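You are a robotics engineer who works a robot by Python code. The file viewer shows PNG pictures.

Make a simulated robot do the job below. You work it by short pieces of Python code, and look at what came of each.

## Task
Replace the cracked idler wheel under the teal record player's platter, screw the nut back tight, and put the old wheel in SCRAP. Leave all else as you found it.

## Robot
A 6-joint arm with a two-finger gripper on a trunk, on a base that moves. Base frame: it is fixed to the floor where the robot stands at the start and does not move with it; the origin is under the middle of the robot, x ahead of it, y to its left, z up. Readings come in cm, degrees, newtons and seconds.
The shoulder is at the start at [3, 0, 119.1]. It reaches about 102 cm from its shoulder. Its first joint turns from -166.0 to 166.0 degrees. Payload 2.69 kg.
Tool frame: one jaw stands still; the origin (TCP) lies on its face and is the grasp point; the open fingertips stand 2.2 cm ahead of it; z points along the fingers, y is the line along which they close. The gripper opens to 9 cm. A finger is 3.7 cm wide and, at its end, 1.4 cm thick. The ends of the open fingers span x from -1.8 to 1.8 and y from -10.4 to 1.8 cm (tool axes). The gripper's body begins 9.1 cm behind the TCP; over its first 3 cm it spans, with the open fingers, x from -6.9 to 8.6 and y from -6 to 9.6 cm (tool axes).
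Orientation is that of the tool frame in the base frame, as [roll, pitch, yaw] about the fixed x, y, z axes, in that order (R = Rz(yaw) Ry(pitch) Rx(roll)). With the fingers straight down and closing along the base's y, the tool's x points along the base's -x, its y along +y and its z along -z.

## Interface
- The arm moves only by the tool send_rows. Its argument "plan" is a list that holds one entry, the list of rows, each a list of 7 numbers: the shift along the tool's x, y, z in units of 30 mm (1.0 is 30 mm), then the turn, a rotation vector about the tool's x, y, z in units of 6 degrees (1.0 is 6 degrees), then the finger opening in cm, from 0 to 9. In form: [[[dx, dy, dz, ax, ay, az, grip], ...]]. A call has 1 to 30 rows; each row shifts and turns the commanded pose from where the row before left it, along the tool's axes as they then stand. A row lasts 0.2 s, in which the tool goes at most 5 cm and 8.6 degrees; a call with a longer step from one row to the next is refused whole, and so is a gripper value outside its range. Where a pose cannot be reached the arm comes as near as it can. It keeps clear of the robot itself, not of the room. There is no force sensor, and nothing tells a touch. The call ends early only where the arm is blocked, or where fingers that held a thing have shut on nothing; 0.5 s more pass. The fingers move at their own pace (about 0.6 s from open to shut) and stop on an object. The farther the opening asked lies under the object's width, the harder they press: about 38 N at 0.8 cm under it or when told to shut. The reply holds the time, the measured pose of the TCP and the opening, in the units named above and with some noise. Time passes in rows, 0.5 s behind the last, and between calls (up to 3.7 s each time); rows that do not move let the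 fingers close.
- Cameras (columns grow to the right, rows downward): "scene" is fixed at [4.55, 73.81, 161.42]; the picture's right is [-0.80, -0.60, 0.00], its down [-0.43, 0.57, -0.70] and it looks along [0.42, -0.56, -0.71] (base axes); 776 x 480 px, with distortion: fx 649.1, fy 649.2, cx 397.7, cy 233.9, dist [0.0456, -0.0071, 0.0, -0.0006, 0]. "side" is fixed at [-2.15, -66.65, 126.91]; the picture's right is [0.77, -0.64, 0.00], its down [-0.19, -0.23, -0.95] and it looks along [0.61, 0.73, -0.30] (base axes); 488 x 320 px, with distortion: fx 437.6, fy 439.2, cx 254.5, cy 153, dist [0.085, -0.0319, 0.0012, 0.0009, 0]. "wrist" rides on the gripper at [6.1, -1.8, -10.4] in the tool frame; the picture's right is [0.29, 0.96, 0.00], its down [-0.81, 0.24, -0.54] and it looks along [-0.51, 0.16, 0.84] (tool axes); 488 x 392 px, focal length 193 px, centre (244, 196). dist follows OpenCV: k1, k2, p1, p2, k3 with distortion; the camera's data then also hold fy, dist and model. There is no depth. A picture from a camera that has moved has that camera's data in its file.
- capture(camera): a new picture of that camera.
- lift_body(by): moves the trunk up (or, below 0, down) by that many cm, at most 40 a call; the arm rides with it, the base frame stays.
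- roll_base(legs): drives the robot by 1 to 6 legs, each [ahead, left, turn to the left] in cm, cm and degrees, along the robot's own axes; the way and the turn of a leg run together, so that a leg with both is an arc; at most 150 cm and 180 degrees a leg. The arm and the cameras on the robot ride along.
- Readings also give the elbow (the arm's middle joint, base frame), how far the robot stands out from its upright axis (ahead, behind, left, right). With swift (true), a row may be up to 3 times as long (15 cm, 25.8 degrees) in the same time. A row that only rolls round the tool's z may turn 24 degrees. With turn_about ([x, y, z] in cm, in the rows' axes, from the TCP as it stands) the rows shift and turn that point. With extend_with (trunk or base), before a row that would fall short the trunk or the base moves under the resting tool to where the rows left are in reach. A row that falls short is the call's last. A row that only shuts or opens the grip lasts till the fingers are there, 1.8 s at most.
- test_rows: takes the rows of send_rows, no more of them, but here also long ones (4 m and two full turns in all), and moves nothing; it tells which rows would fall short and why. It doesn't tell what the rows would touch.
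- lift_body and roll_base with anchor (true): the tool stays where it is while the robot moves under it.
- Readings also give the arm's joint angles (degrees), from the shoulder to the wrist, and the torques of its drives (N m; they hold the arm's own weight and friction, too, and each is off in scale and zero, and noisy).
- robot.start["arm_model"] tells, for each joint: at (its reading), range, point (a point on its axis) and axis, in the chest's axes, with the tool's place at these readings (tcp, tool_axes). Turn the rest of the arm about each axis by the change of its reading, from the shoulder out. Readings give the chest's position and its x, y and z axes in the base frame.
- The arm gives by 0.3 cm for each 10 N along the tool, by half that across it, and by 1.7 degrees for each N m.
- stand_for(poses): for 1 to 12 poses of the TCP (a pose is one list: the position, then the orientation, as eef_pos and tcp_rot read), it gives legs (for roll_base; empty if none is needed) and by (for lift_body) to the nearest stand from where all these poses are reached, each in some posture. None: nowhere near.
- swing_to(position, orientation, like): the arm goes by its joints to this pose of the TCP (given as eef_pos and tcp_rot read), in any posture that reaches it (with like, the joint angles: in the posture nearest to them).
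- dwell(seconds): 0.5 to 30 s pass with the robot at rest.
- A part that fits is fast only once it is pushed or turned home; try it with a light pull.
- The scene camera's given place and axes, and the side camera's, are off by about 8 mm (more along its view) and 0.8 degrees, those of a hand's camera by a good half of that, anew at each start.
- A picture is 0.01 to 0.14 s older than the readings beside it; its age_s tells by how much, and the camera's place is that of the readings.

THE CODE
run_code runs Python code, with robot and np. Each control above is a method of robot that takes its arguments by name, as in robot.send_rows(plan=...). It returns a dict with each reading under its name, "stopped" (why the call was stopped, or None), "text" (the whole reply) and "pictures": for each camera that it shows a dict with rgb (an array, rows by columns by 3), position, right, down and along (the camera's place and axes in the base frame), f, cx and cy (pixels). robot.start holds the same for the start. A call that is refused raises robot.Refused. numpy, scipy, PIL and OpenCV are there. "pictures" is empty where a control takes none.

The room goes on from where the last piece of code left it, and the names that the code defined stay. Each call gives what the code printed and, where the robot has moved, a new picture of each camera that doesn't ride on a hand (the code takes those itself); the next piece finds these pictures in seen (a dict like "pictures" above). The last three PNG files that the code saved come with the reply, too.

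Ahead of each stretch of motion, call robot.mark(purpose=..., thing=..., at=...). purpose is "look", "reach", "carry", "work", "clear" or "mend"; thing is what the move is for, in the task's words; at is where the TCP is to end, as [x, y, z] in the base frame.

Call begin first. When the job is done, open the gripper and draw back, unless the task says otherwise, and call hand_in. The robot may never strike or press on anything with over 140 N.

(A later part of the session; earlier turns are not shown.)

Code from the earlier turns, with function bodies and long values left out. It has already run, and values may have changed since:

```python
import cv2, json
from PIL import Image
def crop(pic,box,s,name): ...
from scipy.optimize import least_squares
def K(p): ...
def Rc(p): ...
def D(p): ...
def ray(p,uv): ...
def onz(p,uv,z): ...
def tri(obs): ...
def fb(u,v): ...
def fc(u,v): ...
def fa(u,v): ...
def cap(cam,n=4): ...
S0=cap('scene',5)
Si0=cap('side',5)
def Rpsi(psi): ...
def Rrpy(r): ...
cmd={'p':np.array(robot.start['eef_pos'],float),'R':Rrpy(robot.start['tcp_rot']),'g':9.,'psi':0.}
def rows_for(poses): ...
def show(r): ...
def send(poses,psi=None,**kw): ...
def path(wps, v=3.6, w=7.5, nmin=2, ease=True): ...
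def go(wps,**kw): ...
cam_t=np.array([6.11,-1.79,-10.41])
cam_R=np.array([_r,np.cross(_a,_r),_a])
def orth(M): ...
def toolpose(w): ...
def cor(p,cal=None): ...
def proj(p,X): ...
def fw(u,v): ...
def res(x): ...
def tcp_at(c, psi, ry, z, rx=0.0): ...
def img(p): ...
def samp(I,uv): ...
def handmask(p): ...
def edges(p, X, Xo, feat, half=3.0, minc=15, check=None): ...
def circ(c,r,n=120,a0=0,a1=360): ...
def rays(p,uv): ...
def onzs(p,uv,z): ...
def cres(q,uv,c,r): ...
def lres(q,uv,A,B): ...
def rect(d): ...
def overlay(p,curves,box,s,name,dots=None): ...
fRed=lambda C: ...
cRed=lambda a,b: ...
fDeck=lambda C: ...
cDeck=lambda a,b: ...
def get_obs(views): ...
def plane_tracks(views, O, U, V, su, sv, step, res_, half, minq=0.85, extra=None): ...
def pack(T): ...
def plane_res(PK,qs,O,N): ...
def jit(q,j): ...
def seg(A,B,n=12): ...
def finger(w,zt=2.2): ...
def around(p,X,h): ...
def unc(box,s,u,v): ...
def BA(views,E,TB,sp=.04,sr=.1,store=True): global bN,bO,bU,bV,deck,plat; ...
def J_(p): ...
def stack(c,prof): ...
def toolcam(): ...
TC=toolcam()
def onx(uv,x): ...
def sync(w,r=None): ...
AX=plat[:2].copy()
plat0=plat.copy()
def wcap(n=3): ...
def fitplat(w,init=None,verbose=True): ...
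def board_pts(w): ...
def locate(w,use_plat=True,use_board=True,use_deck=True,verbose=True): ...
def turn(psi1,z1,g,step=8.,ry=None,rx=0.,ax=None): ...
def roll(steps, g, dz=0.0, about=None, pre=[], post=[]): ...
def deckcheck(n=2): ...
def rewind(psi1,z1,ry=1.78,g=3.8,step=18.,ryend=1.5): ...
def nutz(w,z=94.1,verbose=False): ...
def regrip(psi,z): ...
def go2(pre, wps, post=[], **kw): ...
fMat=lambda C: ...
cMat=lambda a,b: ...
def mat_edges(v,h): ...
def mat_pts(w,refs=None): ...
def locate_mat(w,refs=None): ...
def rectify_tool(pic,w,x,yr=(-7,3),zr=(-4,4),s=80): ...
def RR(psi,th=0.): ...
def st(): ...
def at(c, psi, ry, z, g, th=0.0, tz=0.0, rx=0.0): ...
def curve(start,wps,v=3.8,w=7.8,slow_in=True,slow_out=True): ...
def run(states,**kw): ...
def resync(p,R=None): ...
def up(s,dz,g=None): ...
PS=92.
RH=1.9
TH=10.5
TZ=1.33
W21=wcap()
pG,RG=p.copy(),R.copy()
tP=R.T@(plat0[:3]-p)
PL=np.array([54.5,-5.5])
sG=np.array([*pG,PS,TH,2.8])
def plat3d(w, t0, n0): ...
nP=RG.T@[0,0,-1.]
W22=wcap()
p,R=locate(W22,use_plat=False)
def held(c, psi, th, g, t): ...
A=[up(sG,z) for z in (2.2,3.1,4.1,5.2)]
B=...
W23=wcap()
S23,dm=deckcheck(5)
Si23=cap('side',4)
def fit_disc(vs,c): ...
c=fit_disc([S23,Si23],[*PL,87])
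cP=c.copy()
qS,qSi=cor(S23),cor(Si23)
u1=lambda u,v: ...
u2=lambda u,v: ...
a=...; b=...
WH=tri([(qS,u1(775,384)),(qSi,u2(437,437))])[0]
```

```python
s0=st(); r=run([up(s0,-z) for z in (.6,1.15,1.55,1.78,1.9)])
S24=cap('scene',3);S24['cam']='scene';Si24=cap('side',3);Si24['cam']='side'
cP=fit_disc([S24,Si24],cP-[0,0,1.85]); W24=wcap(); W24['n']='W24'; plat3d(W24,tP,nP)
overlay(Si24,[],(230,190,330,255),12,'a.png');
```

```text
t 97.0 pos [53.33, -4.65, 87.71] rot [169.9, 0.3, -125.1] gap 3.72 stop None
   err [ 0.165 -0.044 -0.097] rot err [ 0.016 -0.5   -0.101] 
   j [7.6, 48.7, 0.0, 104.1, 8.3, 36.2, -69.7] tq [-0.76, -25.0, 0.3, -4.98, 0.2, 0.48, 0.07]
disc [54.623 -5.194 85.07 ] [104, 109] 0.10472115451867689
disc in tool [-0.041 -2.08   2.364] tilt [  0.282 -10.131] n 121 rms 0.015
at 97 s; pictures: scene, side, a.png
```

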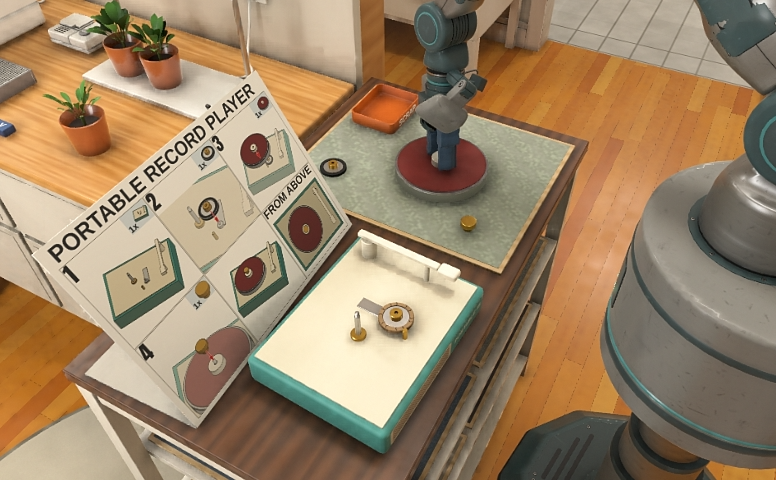

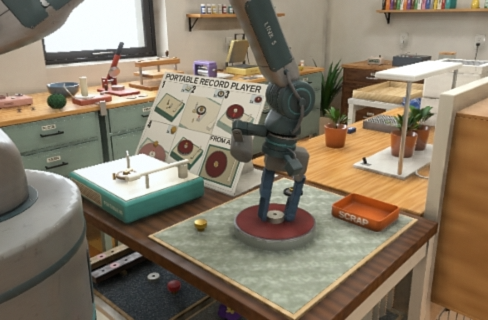

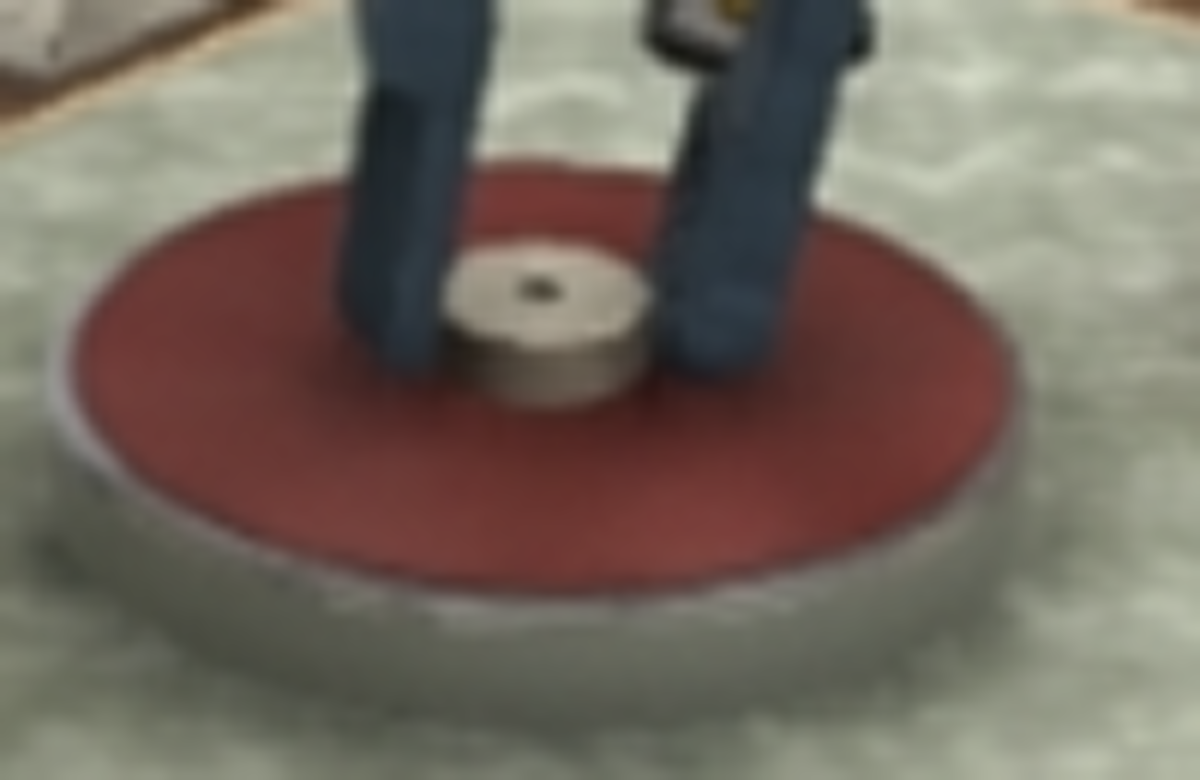

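```python
resync(held(cP,55,TH,0,tP)[:3]); s0=st(); yd=Rpsi(55)[:,1]
def sh(s,d,g=None):
    s=np.array(s,float); s[:3]+=d
    if g is not None: s[5]=g
    return s
robot.mark(purpose='clear',thing='platter',at=[float(x) for x in s0[:3]+yd*.3+[0,0,.7]])
r=run([up(s0,.03,4.1),sh(s0,yd*.1+[0,0,.12],4.4),sh(s0,yd*.3+[0,0,.7],4.7)])
PW=116.; TW=4.5; RW=2.45; WH=np.array([38.27,30.31,89.6])
robot.mark(purpose='reach',thing='cracked idler wheel',at=[float(x) for x in at(WH,PW,RW,88.15,5,TW,2.2)[:3]])
r=run(curve(st(),[up(st(),3,5.0),at((52.5,0),63,2.4,95,5.2,9,2.2),at((43,19),96,2.6,97.5,5.6,6,2.2),at((38.6,29.3),114,RW+.3,96,5.7,TW,2.2),at(WH,PW,RW+.3,93.5,5.7,TW,2.2),at(WH,PW,RW+.3,90.5,5.7,TW,2.2)]))
W25=wcap(); W25['n']='W25'; p,R=locate(W25,use_plat=False)
def wheelcurves(c): return [circ(c,.88,30),circ(c,.27,12),circ(c-[0,0,.75],.88,30),circ(c-[0,0,.7],2.45,60),circ(c-[0,0,1.3],2.45,60),circ(c-[0,0,.7],1.82,50)]
spin=[circ([*AX,88.1],1.1,30),circ([*AX,92.85],.25,12),circ([*AX,91.8],.38,12),circ([35.72,31.78,89.37],.33,12)]
overlay(J_(W25),wheelcurves(WH)+spin,(0,0,488,392),2.5,'a.png');
overlay(J_(W25),wheelcurves(WH)+spin,around(J_(W25),WH,55),10,'b.png');
```

```text
t 98.1 pos [52.85, -4.43, 88.35] rot [169.4, 0.3, -125.0] gap 4.64 stop None
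   err [-0.192 -0.302 -0.127] rot err [ 0.303 -0.09   0.   ] 
   j [7.5, 47.8, 0.0, 104.7, 8.6, 36.9, -69.8] tq [-0.48, -24.03, 0.52, -5.91, 0.15, 0.39, -0.05]
t 102.1 pos [36.01, 28.91, 92.78] rot [175.5, 0.1, -64.1] gap 5.73 stop None
   err [ 0.057 -0.27   0.087] rot err [ 0.09   0.044 -0.1  ] 
   j [-40.8, 36.0, 0.0, 121.0, 2.4, 27.3, -77.2] tq [-0.48, -20.67, 0.49, -5.12, 0.11, 0.04, 0.04]
located TCP [35.807 28.951 92.794] err vs cmd [-0.146 -0.23   0.101] [ 0.012  0.078 -0.249] 
   jit [-0.182 -0.045  0.064  0.013  0.061 -0.018] sd [0.073 0.055 0.017 0.143 0.197 0.094] [(0, 14), (1, 3), (3, 25)] 0 rms 0.27
at 102 s; pictures: scene, side, a.png, b.png
```

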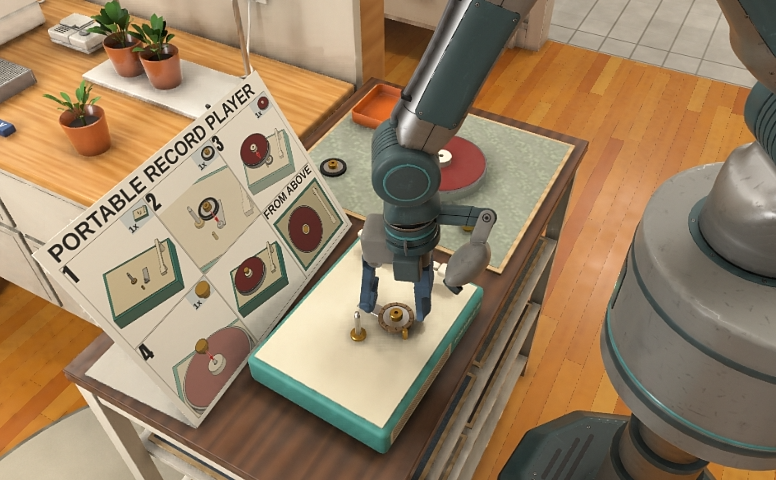

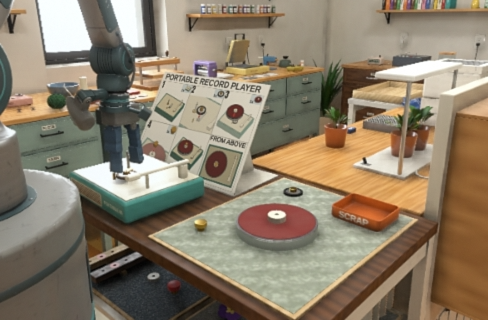

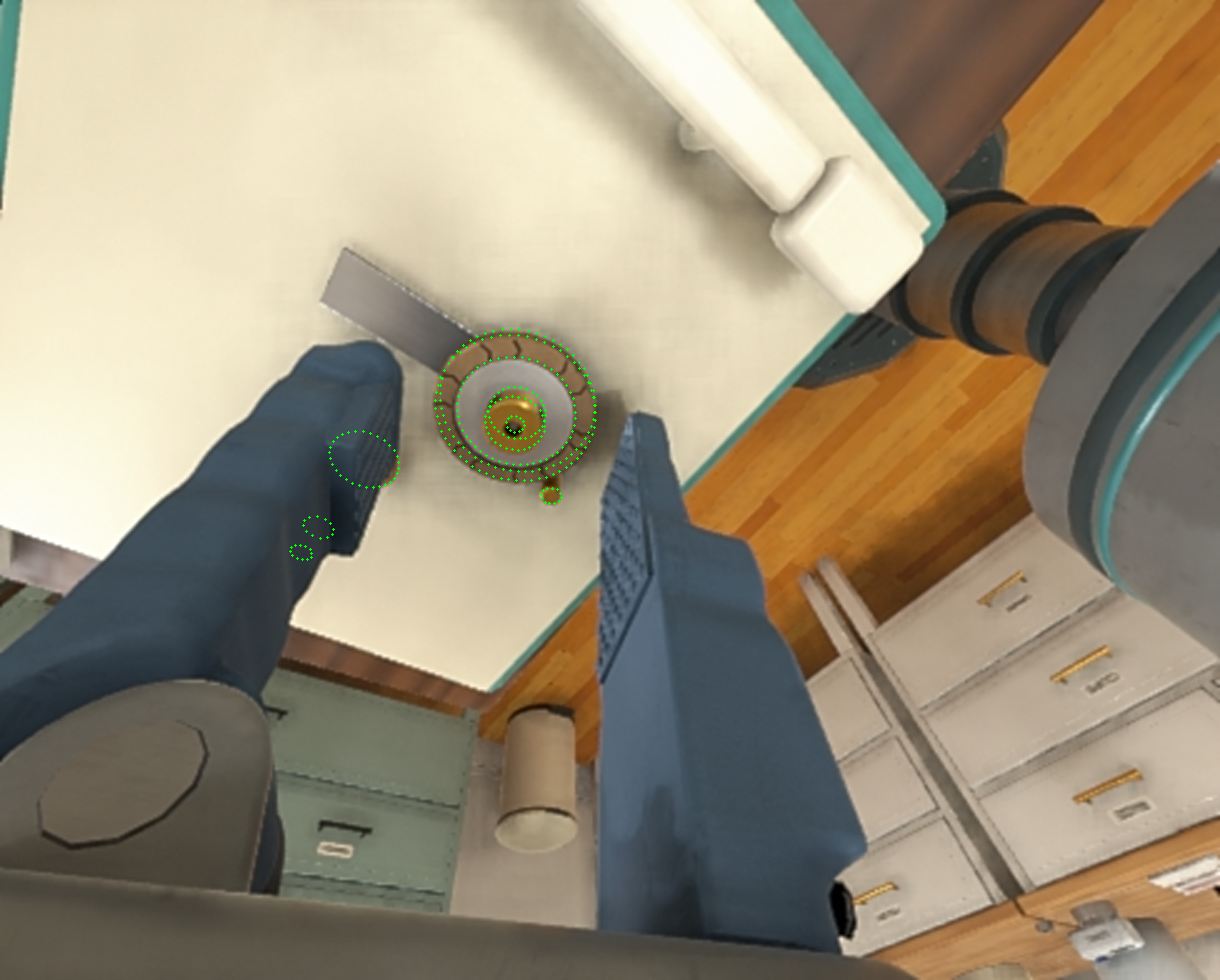

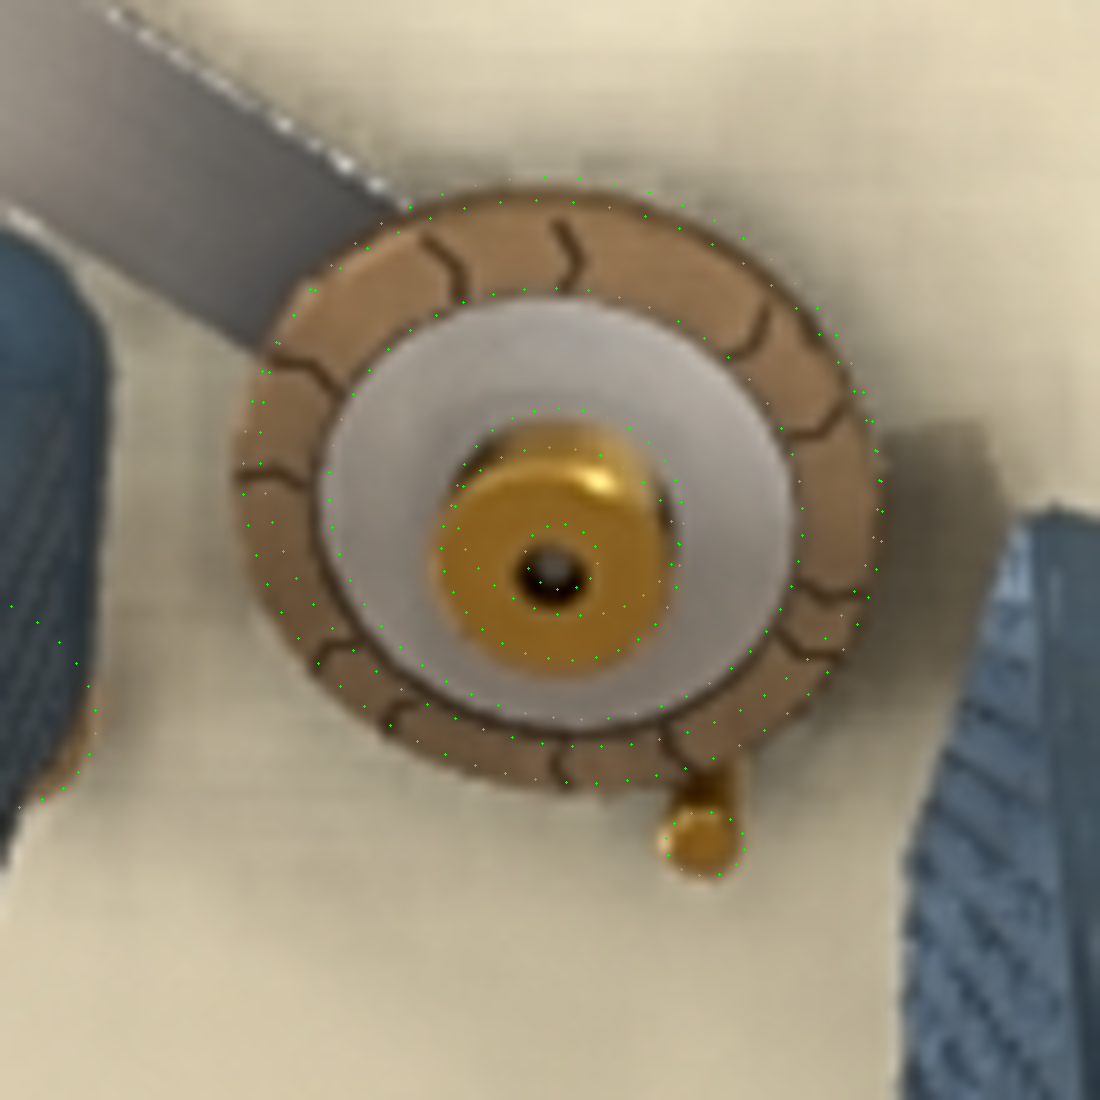

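```python
def fit_tyre(vs,c,r=2.45,th=.55,free='xyz',feat=lambda C:-C[:,2],minc=18,hs=(3,1.5),verbose=True):
    # c: centre of the tyre's top; outline = far half of the top circle + near half of the bottom circle
    x=np.r_[c,r,th]; idx=['xyzrt'.index(k) for k in free]
    for h in hs:
        ES=[]
        for v in vs:
            v=J_(v); q=cor(v); a=np.degrees(np.arctan2(*(x[:2]-q['position'][:2])[::-1]))
            for k,a0 in ((0,a),(1,a+180)):
                cc=x[:3]-[0,0,k*x[4]]; e=edges(v,circ(cc,x[3],50,a0-85,a0+85),circ(cc,x[3]+.1,50,a0-85,a0+85),feat,h,minc)
                if len(e): ES.append((q,k,e))
        def f(y):
            z=x.copy(); z[idx]=y; return np.concatenate([cres(q,e,z[:3]-[0,0,k*z[4]],z[3]) for q,k,e in ES])
        s=least_squares(f,x[idx],loss='cauchy',f_scale=.25); x[idx]=s.x
    if verbose: print('tyre',x,[len(e) for q,k,e in ES],round(float(np.median(np.abs(s.fun))),2))
    return x
x=fit_tyre([W25,S23],WH-[0,0,.7],free='xyzrt'); fit_tyre([S23],WH-[0,0,.7],free='xyrt'); xw=fit_tyre([W25],WH-[0,0,.7],free='xyrt')
resync(p); WC=xw[:2]
r=run([at(WC,PW,RW+.3,89.8,5.6,TW,2.2),at(WC,PW,RW+.28,89.1,5.5,TW,2.2),at(WC,PW,RW+.22,88.55,5.4,TW,2.2),at(WC,PW,RW+.14,88.27,5.3,TW,2.2),at(WC,PW,RW+.12,88.2,5.3,TW,2.2)])
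W26=wcap(); W26['n']='W26'; p,R=locate(W26,use_plat=False); xw=fit_tyre([W26],WH-[0,0,.7],free='xyrt'); print('in tool',R.T@(xw[:3]-p))
overlay(J_(W26),wheelcurves(xw[:3]+[0,0,.7])+spin,around(J_(W26),WH,65),9,'a.png');
S26,_=deckcheck(); crop(S26,(335,260,455,360),10,'b.png')
```

```text
tyre [38.262 30.394 88.911  2.493  0.51 ] [40, 34, 47, 41] 0.11
tyre [38.27  30.399 88.9    2.512  0.471] [47, 41] 0.11
tyre [38.26  30.393 88.9    2.496  0.477] [40, 33] 0.08
t 103.5 pos [36.28, 29.13, 90.33] rot [175.5, 0.0, -64.1] gap 5.45 stop None
   err [ 0.175 -0.213 -0.063] rot err [-0.   0.  -0.1] 
   j [-40.7, 39.7, 0.0, 119.7, 2.6, 25.0, -77.5] tq [-0.29, -21.16, 0.31, -4.57, 0.2, 0.04, -0.12]
located TCP [36.228 29.283 90.298] err vs cmd [ 0.123 -0.06  -0.095] [-0.115  0.162 -0.266] 
   jit [-0.177 -0.041  0.14   0.003  0.065  0.003] sd [0.136 0.095 0.175 0.153 0.204 0.123] [(0, 8), (3, 15)] 0 rms 0.33
tyre [38.313 30.469 88.9    2.506  0.478] [29, 26] 0.08
in tool [-0.164 -2.5    1.197]
player moved by [-0.008 -0.005  0.015]
at 104 s; pictures: scene, side, a.png, b.png
```

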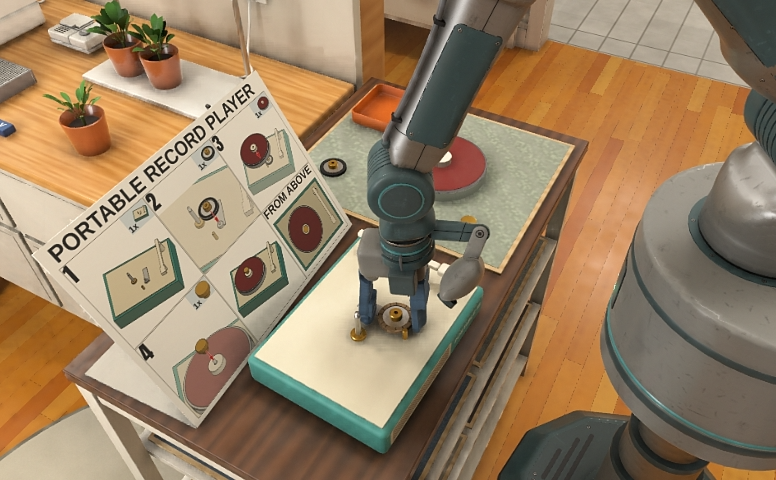

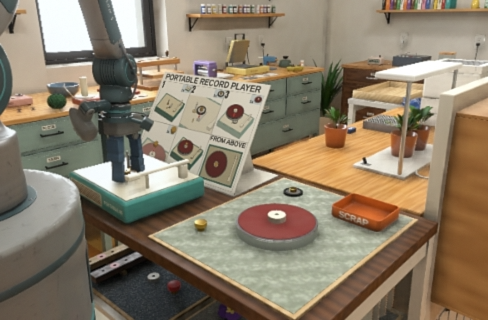

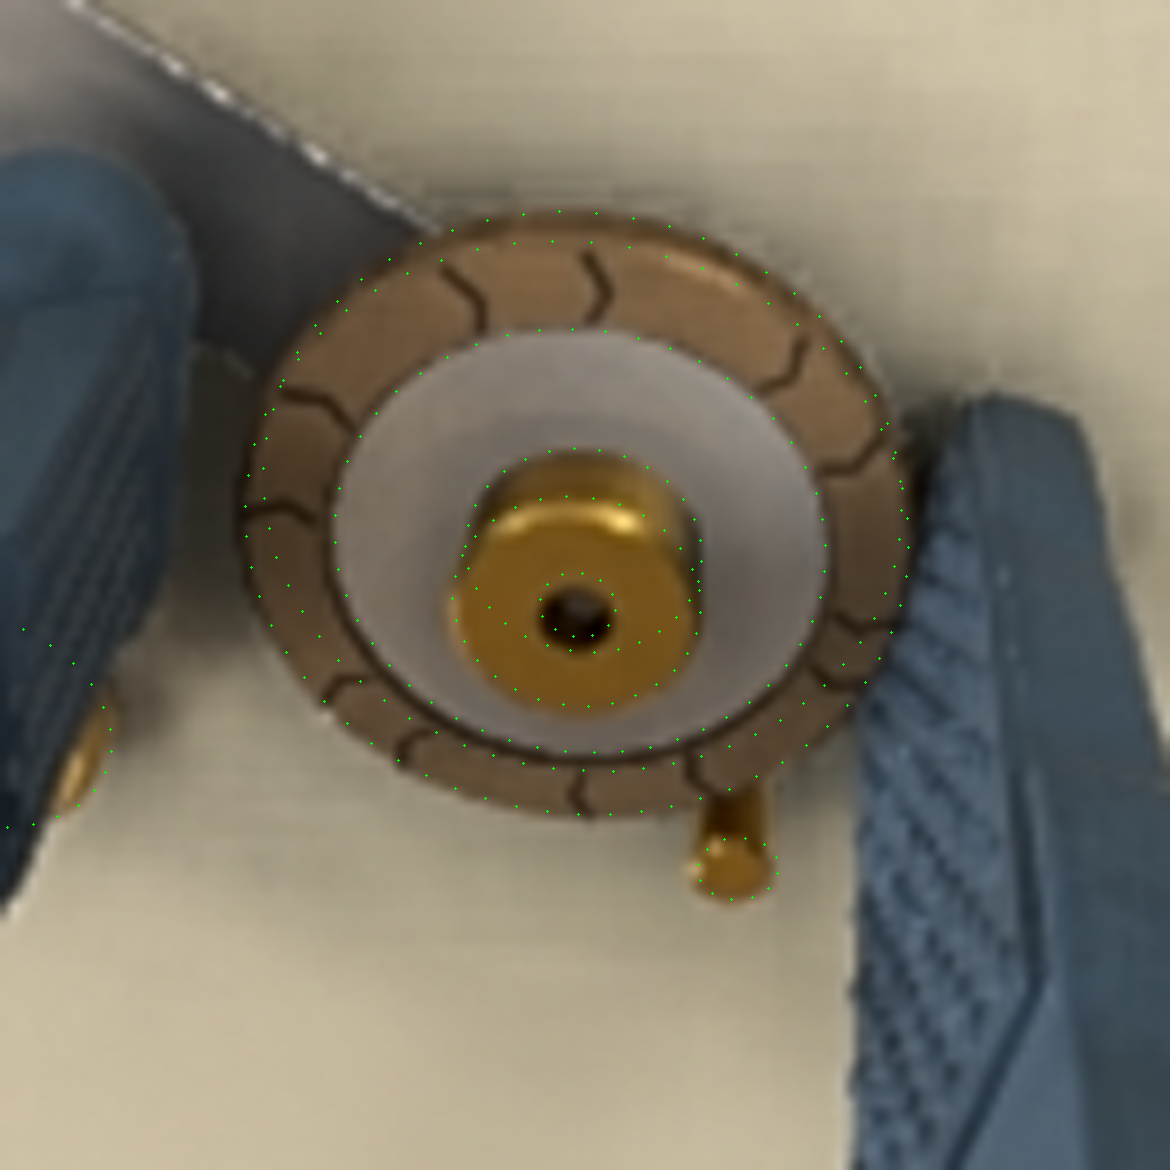

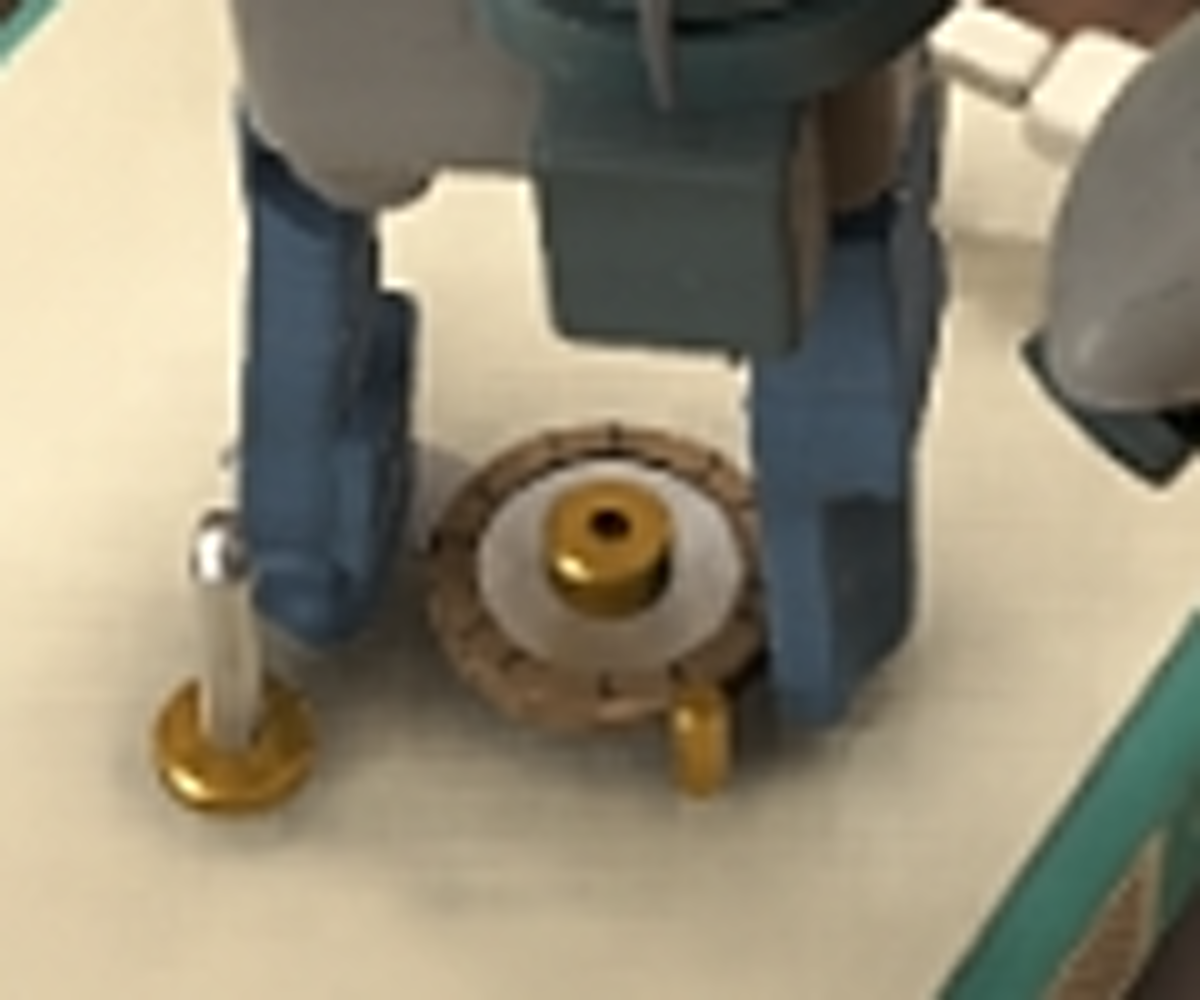

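```python
RW=2.5; WT=np.array([38.262,30.394,88.905])
tW=R.T@(xw[:3]-p); resync(WT-cmd['R']@tW)
tW=np.array([0,-2.49,tW[2]])
r=run([held(WT,PW,TW,5.3,tW),held(WT,PW,TW,4.0,tW)])
W27=wcap(); W27['n']='W27'; p,R=locate(W27,use_plat=False); xw=fit_tyre([W27],WT,2.5,.48); tW=R.T@(xw[:3]-p); print('in tool',tW)
resync(WT-cmd['R']@tW)
SC=np.mean([onz(cor(S0),unc((300,70),4,*uv),85.5) for uv in [(205,165),(318,50),(480,100),(362,222)]],0); print('scrap',SC)
print([tri([(cor(S0),unc((300,70),4,*a)),(cor(Si0),fc(*b))]) for a,b in [((205,165),(1172,332)),((318,50),(1360,388)),((480,100),(1280,450)),((362,222),(1085,385))]])
if r['finger_gap']>4.6:
    robot.mark(purpose='carry',thing='cracked idler wheel',at=[float(x) for x in held([*SC[:2],83.7],70,TW,4,tW)[:3]])
    s0=st(); r=run([up(s0,z) for z in (.12,.3,.45)])
    W28=wcap(); W28['n']='W28'; p,R=locate(W28,use_plat=False); xw=fit_tyre([W28],WT+[0,0,.4],2.5,.48); print('in tool',R.T@(xw[:3]-p))
    S28,_=deckcheck(); fit_tyre([S28],WT+[0,0,.4],2.5,.48,free='z'); crop(S28,(335,260,455,360),10,'b.png')
    Image.fromarray(np.hstack([overlay(w,[],(130,110,290,250),5,None) for w in (W27,W28)])).save('a.png')
```

```text
t 104.5 pos [36.24, 29.33, 90.07] rot [175.3, -0.2, -64.2] gap 4.82 stop None
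   err [ 0.125 -0.017 -0.224] rot err [-0.267  0.093 -0.2  ] 
   j [-40.9, 39.7, 0.0, 119.5, 2.6, 25.3, -77.3] tq [-0.53, -21.12, 0.46, -5.0, 0.22, 0.21, 0.01]
located TCP [36.199 29.482 90.393] err vs cmd [0.084 0.135 0.099] [-0.118  0.216 -0.261] 
   jit [-0.186 -0.021  0.12   0.025  0.077  0.04 ] sd [0.131 0.092 0.165 0.156 0.211 0.127] [(0, 7), (3, 16)] 0 rms 0.34
tyre [38.356 30.416 89.056  2.5    0.48 ] [30, 27] 0.09
in tool [ 0.095 -2.451  1.138]
scrap [ 74.012 -13.469  85.5  ]
[(array([77.77 , -7.143, 85.505]), [0.06, 0.06]), (array([ 79.507, -18.548,  85.595]), [0.02, 0.02]), (array([ 70.121, -20.074,  85.437]), [0.05, 0.05]), (array([68.787, -8.326, 85.194]), [0.05, 0.05])]
t 105.5 pos [36.19, 29.32, 90.74] rot [175.1, -0.2, -64.1] gap 4.82 stop None
   err [ 0.086 -0.127  0.058] rot err [-0.355  0.272 -0.101] 
   j [-40.9, 39.1, 0.0, 119.6, 2.7, 25.8, -77.5] tq [1.04, -21.28, 0.19, -5.16, 0.05, 0.05, 0.09]
located TCP [36.11  29.404 90.68 ] err vs cmd [ 0.006 -0.043 -0.002] [-0.134  0.249 -0.181] 
   jit [-0.083  0.03   0.036 -0.035  0.034 -0.089] sd [0.099 0.077 0.126 0.161 0.189 0.132] [(0, 8), (3, 15)] 0 rms 0.26
tyre [38.258 30.332 89.346  2.5    0.48 ] [30, 25] 0.09
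in tool [ 0.099 -2.442  1.134]
player moved by [-0.008 -0.005  0.018]
tyre [38.262 30.394 89.436  2.5    0.48 ] [34, 12] 0.14
at 105 s; pictures: scene, side, b.png, a.png
```

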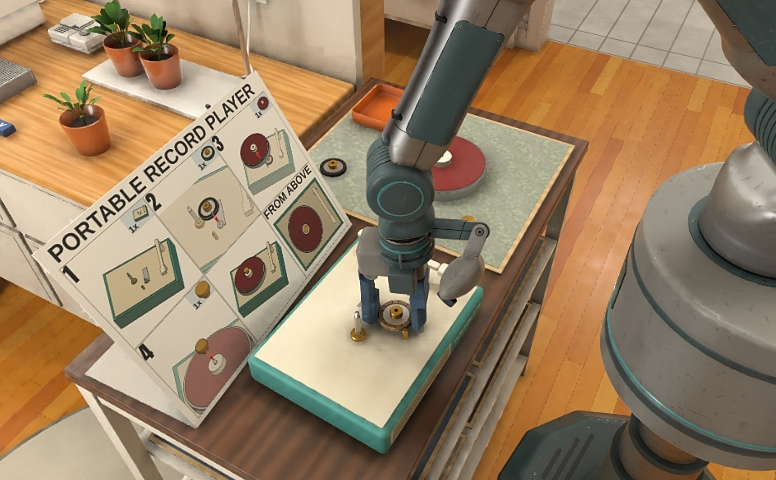

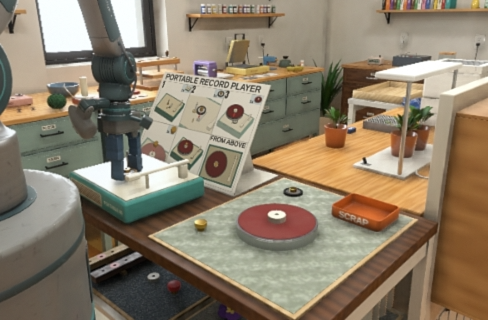

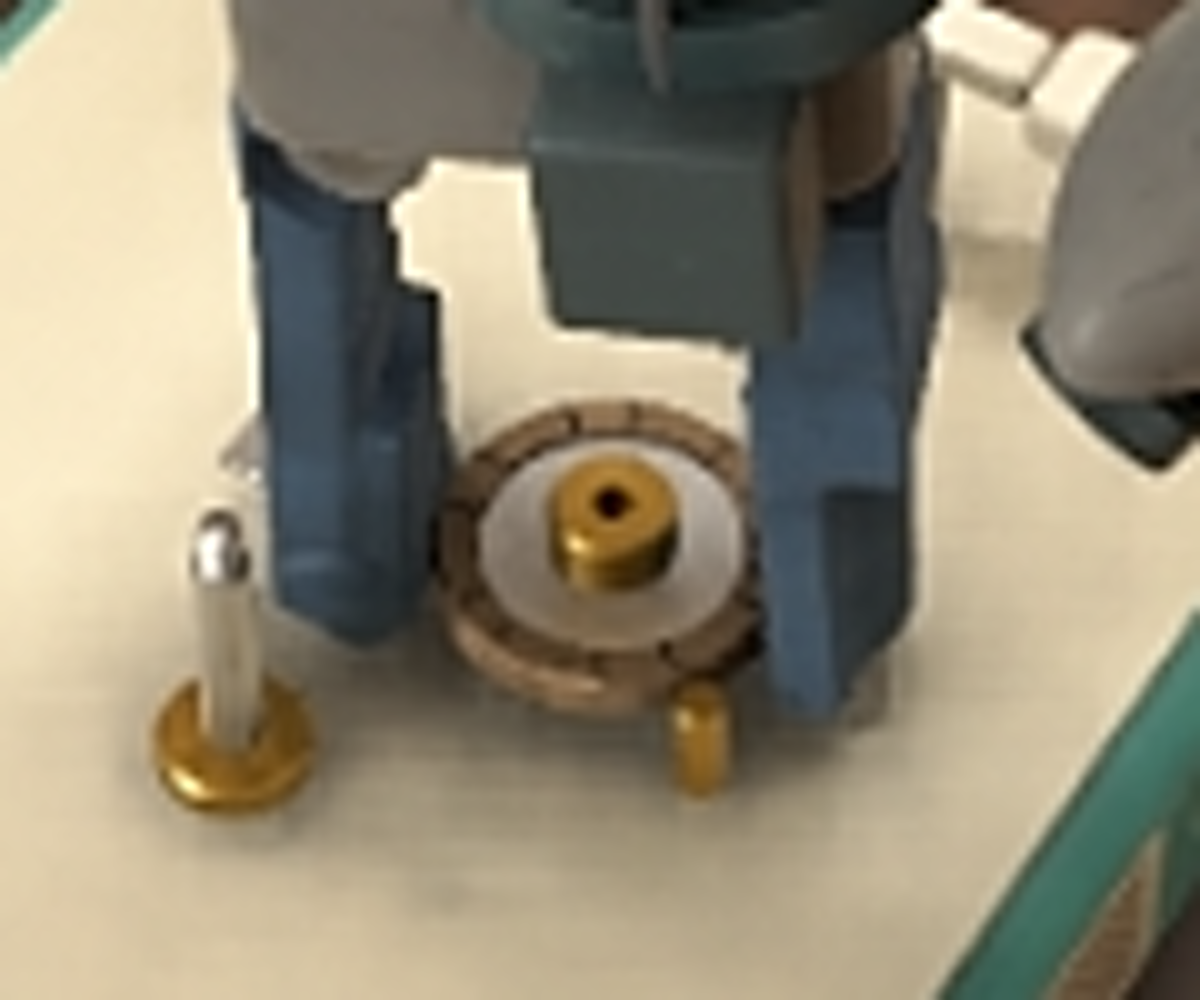

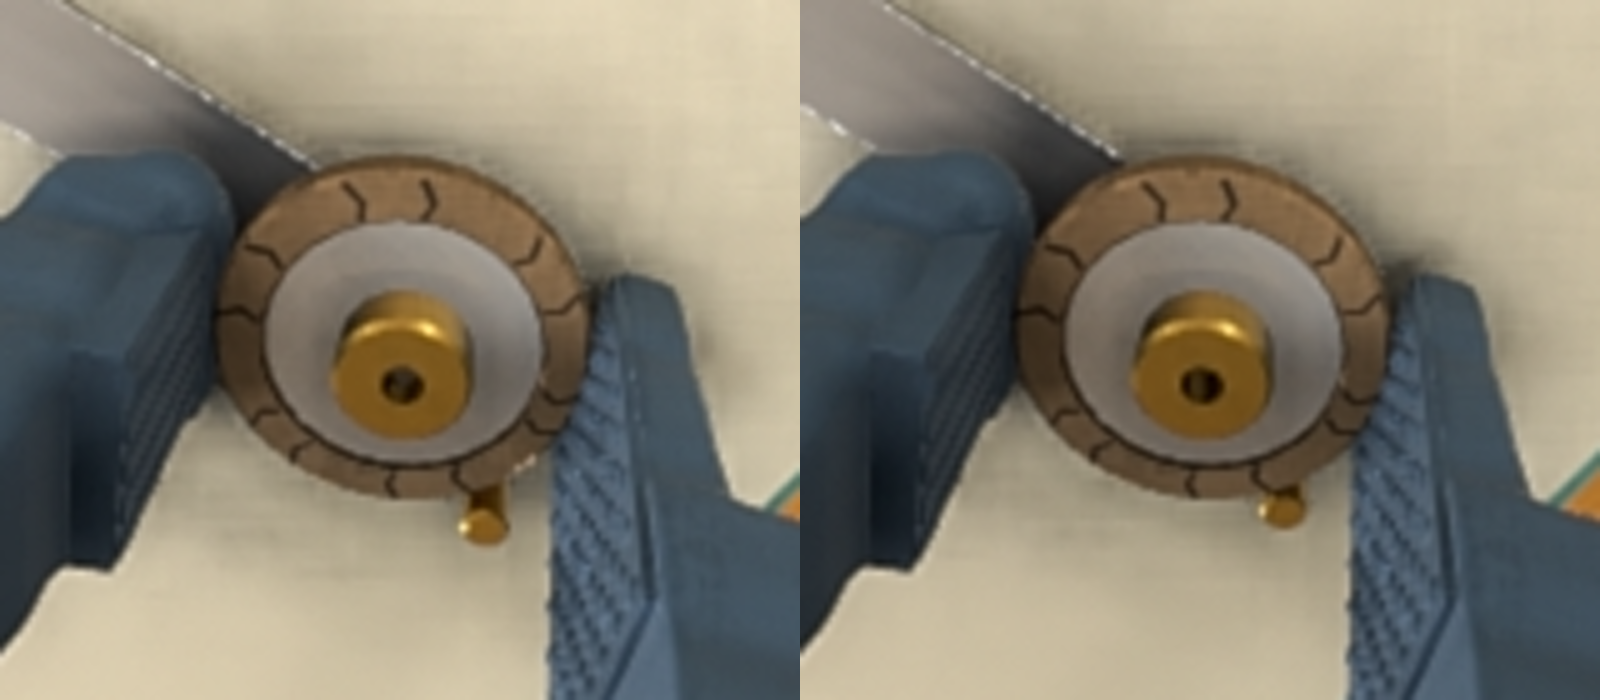

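```python
SC=np.array([74.05,-13.5]); s0=st(); PSC=18.
A=[up(s0,z) for z in (.4,1.0,1.9,3.2)]
B=curve(A[-1],[up(s0,5.5),held((41,26.5,97.5),108,TW,4,tW),held((56,6,97),62,TW,4,tW),held((72,-11.3,93),22,TW,4,tW),held((*SC,89.5),PSC,TW,4,tW),held((*SC,87.3),PSC,TW,4,tW)],slow_in=False)
r=run(A+B)
W29=wcap(); W29['n']='W29'; S29,_=deckcheck(6); Si29=cap('side',5);Si29['cam']='side'
crop(W29,(0,0,488,392),2.5,'a.png')
Image.fromarray(np.vstack([overlay(S29,[],(340,290,420,350),15,None),overlay(Si29,[],(100,145,160,190),20,None)])).save('b.png')
```

```text
t 110.9 pos [73.18, -11.45, 88.64] rot [175.4, -0.3, -162.2] gap 4.82 stop None
   err [-0.232 -0.219  0.013] rot err [ 0.003  0.316 -0.2  ] 
   j [10.5, 67.0, 0.0, 58.7, 4.7, 56.6, -31.0] tq [-0.21, -31.89, -0.15, -9.3, 0.19, 0.2, -0.06]
player moved by [-0.005 -0.012  0.014]
at 111 s; pictures: scene, side, a.png, b.png
```

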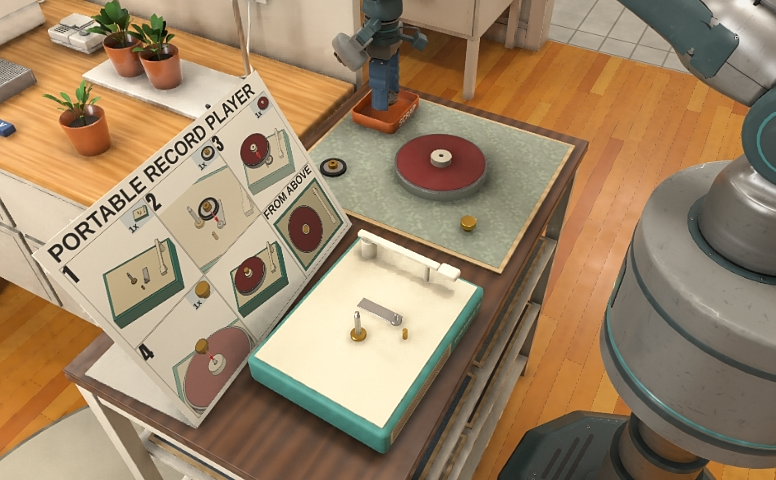

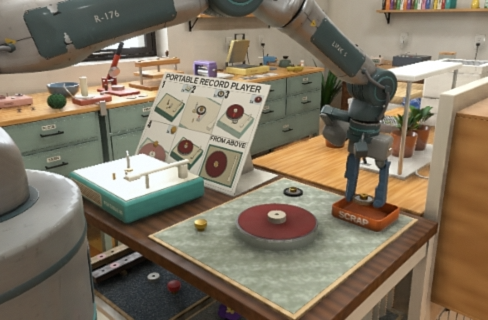

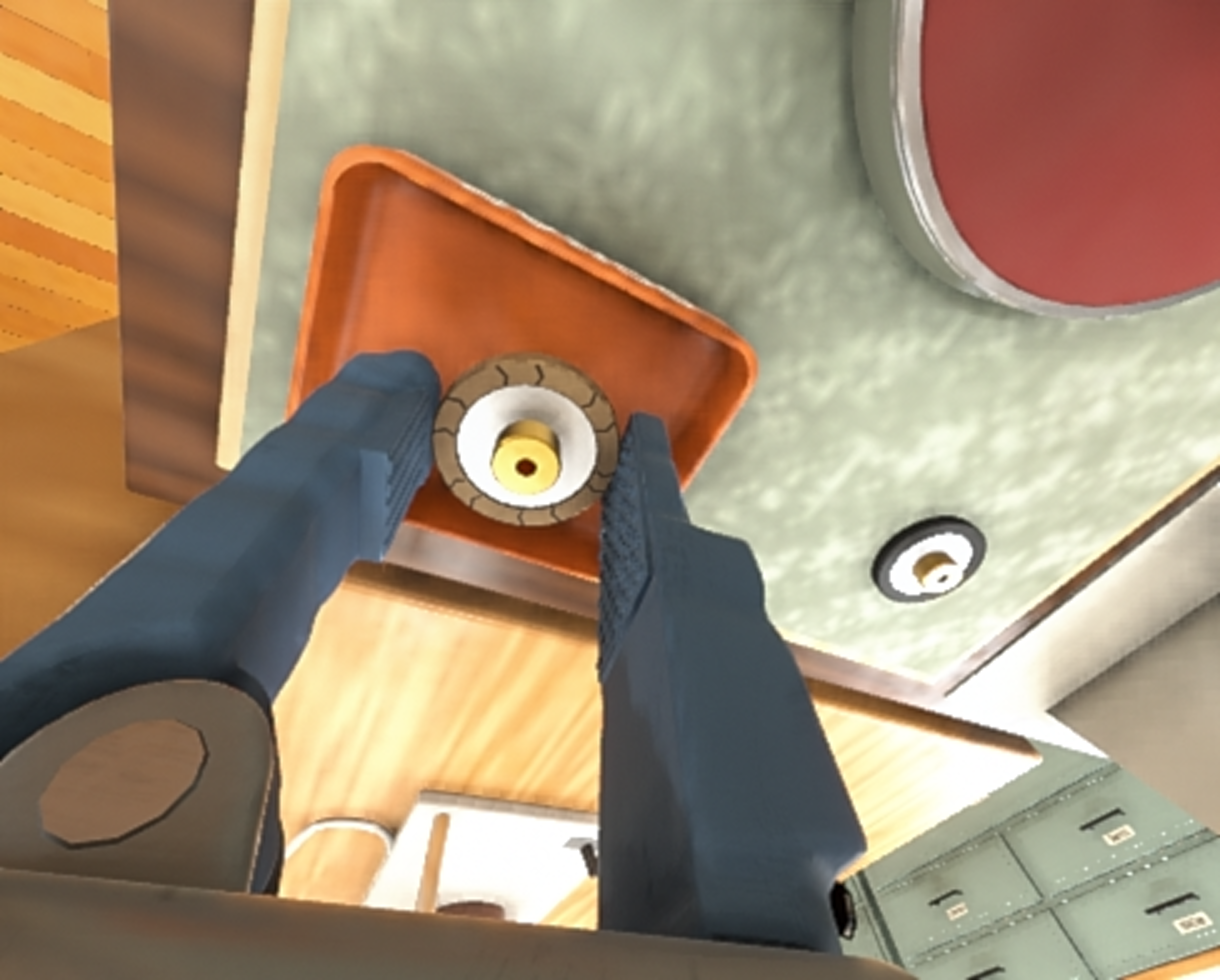

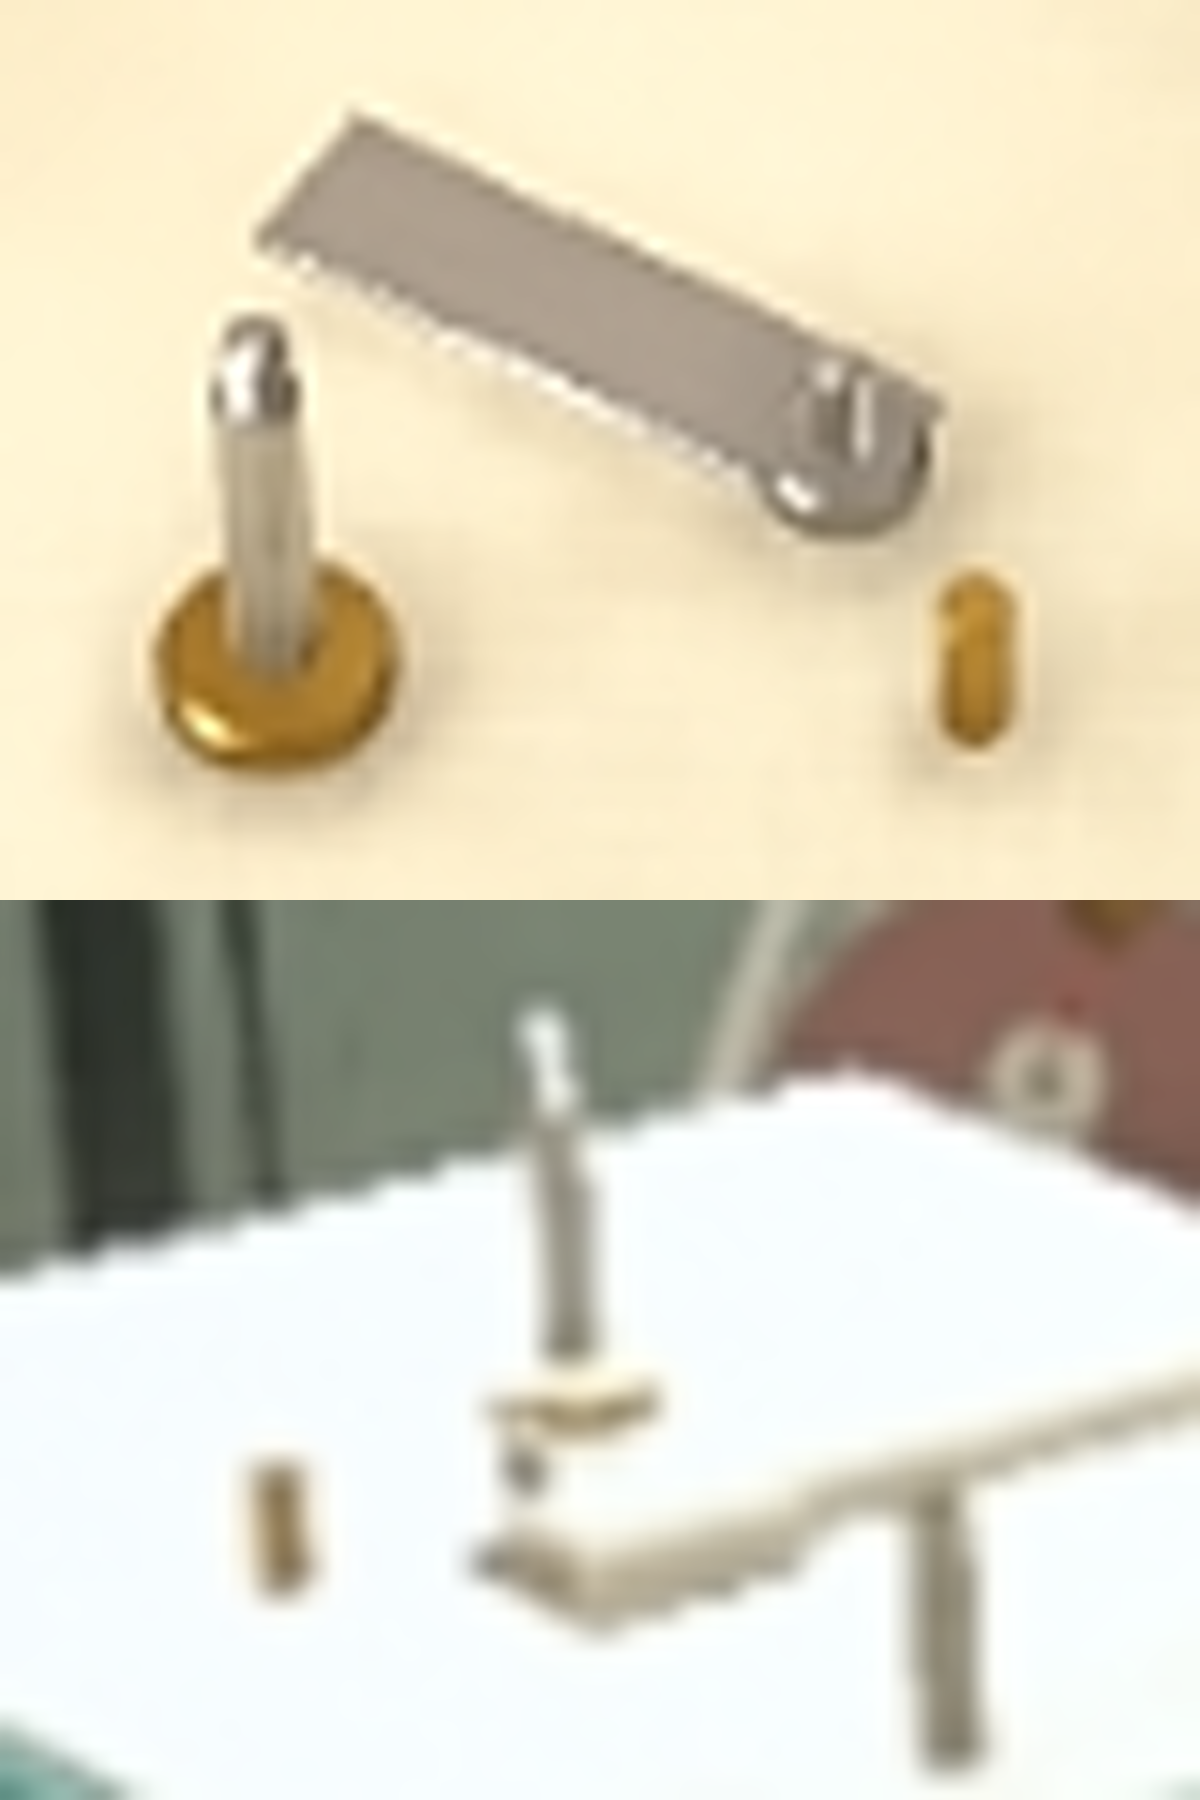

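```python
p,R=locate_mat(W29)
def topview(v,z,c,h,s=60):
    X,Y=np.meshgrid(np.arange(-h,h,1/s),np.arange(-h,h,1/s)); Pw=np.stack([c[0]-Y,c[1]-X,0*X+z],-1)
    uv=proj(cor(J_(v)),Pw.reshape(-1,3)).reshape(*X.shape,2).astype(np.float32)
    return cv2.remap(v['rgb'],uv[...,0],uv[...,1],cv2.INTER_CUBIC),lambda Q:np.int32(np.c_[(c[1]-Q[:,1]+h)*s,(c[0]-Q[:,0]+h)*s])
im,tp=topview(W29,85.5,SC,9)
sT=held([74.05,-13.3,84],PSC,TW,4,tW); box=np.array([[-1.85,2,1],[1.85,2,1],[1.85,-7.4,1],[-1.85,-7.4,1]])
cv2.polylines(im,[tp(sT[:3]+box@RR(PSC,TW).T)],True,(0,255,0),1); Image.fromarray(im).save('a.png')
fBlack=lambda C:-C[:,1]
xn=fit_tyre([W29,S29,Si29],[71.25,6.05,83.38],2.5,.5,feat=fBlack,minc=40); xn=fit_tyre([W29,S29,Si29],xn[:3],2.5,.5,free='xyzrt',feat=fBlack,minc=40)
# wheel model: circles (dz above tyre top, radius, arc, feature, contrast)
def toolview(w): return {'cam':'wrist','position':cam_t,'right':cam_R[0],'down':cam_R[1],'along':cam_R[2],'f':w['f'],'cx':w['cx'],'cy':w['cy'],'f32':w['f32'],'rgb':w['rgb'],'mask':handmask(w)}
fBrass=lambda C:C[:,0]-C[:,2]
WM=[[0,2.5,0,85,lambda C:-C[:,2],15],[-.48,2.5,180,85,lambda C:-C[:,2],15],[0,1.8,180,80,lambda C:C[:,2],20],[.72,.88,0,80,fBrass,25],[.74,.27,0,180,lambda C:-C[:,1],25],[-.07,.88,180,60,fBrass,20]]
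def wframe(x):
    n=np.array([x[3],x[4],1.]);n/=np.linalg.norm(n);u=np.cross([0,1,0],n);u/=np.linalg.norm(u);return u,np.cross(n,u),n
def wcirc(x,dz,r,a0,da,n=40):
    u,w_,nn=wframe(x); a=np.radians(180+np.linspace(a0-da,a0+da,n)); return x[:3]-nn*dz+r*(np.outer(np.cos(a),u)+np.outer(np.sin(a),w_))
def wheel5(w,t0,tilt0=(0,-4.5),use=range(6),hs=(3,2,1.5),model=None,fitmodel=False):
    v=toolview(w); x=np.r_[t0,np.tan(np.radians(tilt0))]; M=model or WM
    for h in hs:
        ES=[(i,edges(v,wcirc(x,*M[i][:4]),wcirc(x,M[i][0],M[i][1]+.05,*M[i][2:4]),M[i][4],h,M[i][5])) for i in use]; ES=[(i,rays(TC,e)) for i,e in ES if len(e)>3]
        def one(x,d,dz,r):
            n=wframe(x)[2]; c=x[:3]-n*dz; X=TC['position']+d*(((c-TC['position'])@n)/(d@n))[:,None]; return np.linalg.norm(X-c,axis=1)-r
        if fitmodel:
            for i,d in ES: M[i][:2]=list(least_squares(lambda y:one(x,d,*y),M[i][:2],loss='cauchy',f_scale=.015).x)
        else:
            s=least_squares(lambda x:np.concatenate([one(x,d,*M[i][:2]) for i,d in ES]),x,loss='cauchy',f_scale=.015); x=s.x
    print('wheel in tool',x[:3],'tilt',np.degrees(np.arctan(x[3:])),[(i,len(d),round(float(np.median(one(x,d,*M[i][:2]))),3)) for i,d in ES])
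    return x
p6,R6=toolpose(J_(W26)); x6=fit_tyre([W26],WT,2.5,.48); n6=R6.T@[0,0,-1.]
wheel5(W26,R6.T@(x6[:3]-p6),np.degrees(np.arctan(n6[:2]/n6[2])),use=[2,3,4,5],fitmodel=True); print([np.round(m[:2],3) for m in WM])
p5,R5=toolpose(J_(W25)); wheel5(W25,R5.T@(WT-p5))
for w in (W26,W27,W28,W29): x=wheel5(w,tW if w is not W26 else [-.16,-2.5,1.2])
overlay(toolview(W29),[wcirc(x,*m[:4]) for m in WM],(160,125,260,225),10,'b.png');
```

```text
located TCP [ 73.077 -10.797  88.573] err [-0.336  0.434 -0.054] jit [-0.139  0.671  0.058 -0.112  0.125 -0.103] 24 rms 5.08
tyre [71.16   6.239 83.357  2.5    0.5  ] [46, 50, 50, 50, 50, 50] 0.19
tyre [71.133  6.216 83.383  2.456  0.535] [46, 50, 50, 49, 50, 50] 0.13
tyre [38.319 30.457 88.923  2.5    0.48 ] [28, 25] 0.09
wheel in tool [-0.151 -2.498  1.175] tilt [-0.033 -4.696] [(2, 40, 0.001), (3, 40, -0.001), (4, 40, 0.001), (5, 39, 0.001)]
[array([0. , 2.5]), array([-0.48,  2.5 ]), array([0.008, 1.819]), array([0.768, 0.898]), array([0.885, 0.26 ]), array([-0.162,  0.784])]
wheel in tool [-0.243 -3.15   3.688] tilt [ 0.013 -4.004] [(0, 32, 0.003), (1, 26, 0.003), (2, 40, -0.006), (3, 40, -0.001), (4, 40, 0.0), (5, 36, 0.011)]
wheel in tool [-0.148 -2.498  1.169] tilt [-0.139 -4.65 ] [(0, 24, 0.001), (1, 21, 0.001), (2, 40, -0.0), (3, 40, -0.001), (4, 40, 0.002), (5, 39, 0.0)]
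wheel in tool [ 0.089 -2.452  1.155] tilt [ 0.1   -5.197] [(0, 24, 0.008), (1, 21, 0.0), (2, 40, -0.006), (3, 40, -0.004), (4, 40, 0.005), (5, 37, 0.011)]
wheel in tool [ 0.092 -2.449  1.146] tilt [ 0.158 -4.44 ] [(0, 26, 0.006), (1, 19, 0.001), (2, 40, -0.006), (3, 40, -0.006), (4, 40, 0.003), (5, 37, 0.011)]
wheel in tool [ 0.134 -2.451  1.08 ] tilt [ 0.705 -4.971] [(2, 40, -0.003), (3, 40, 0.002), (4, 40, -0.009), (5, 34, 0.016)]
at 111 s; pictures: a.png, b.png
```

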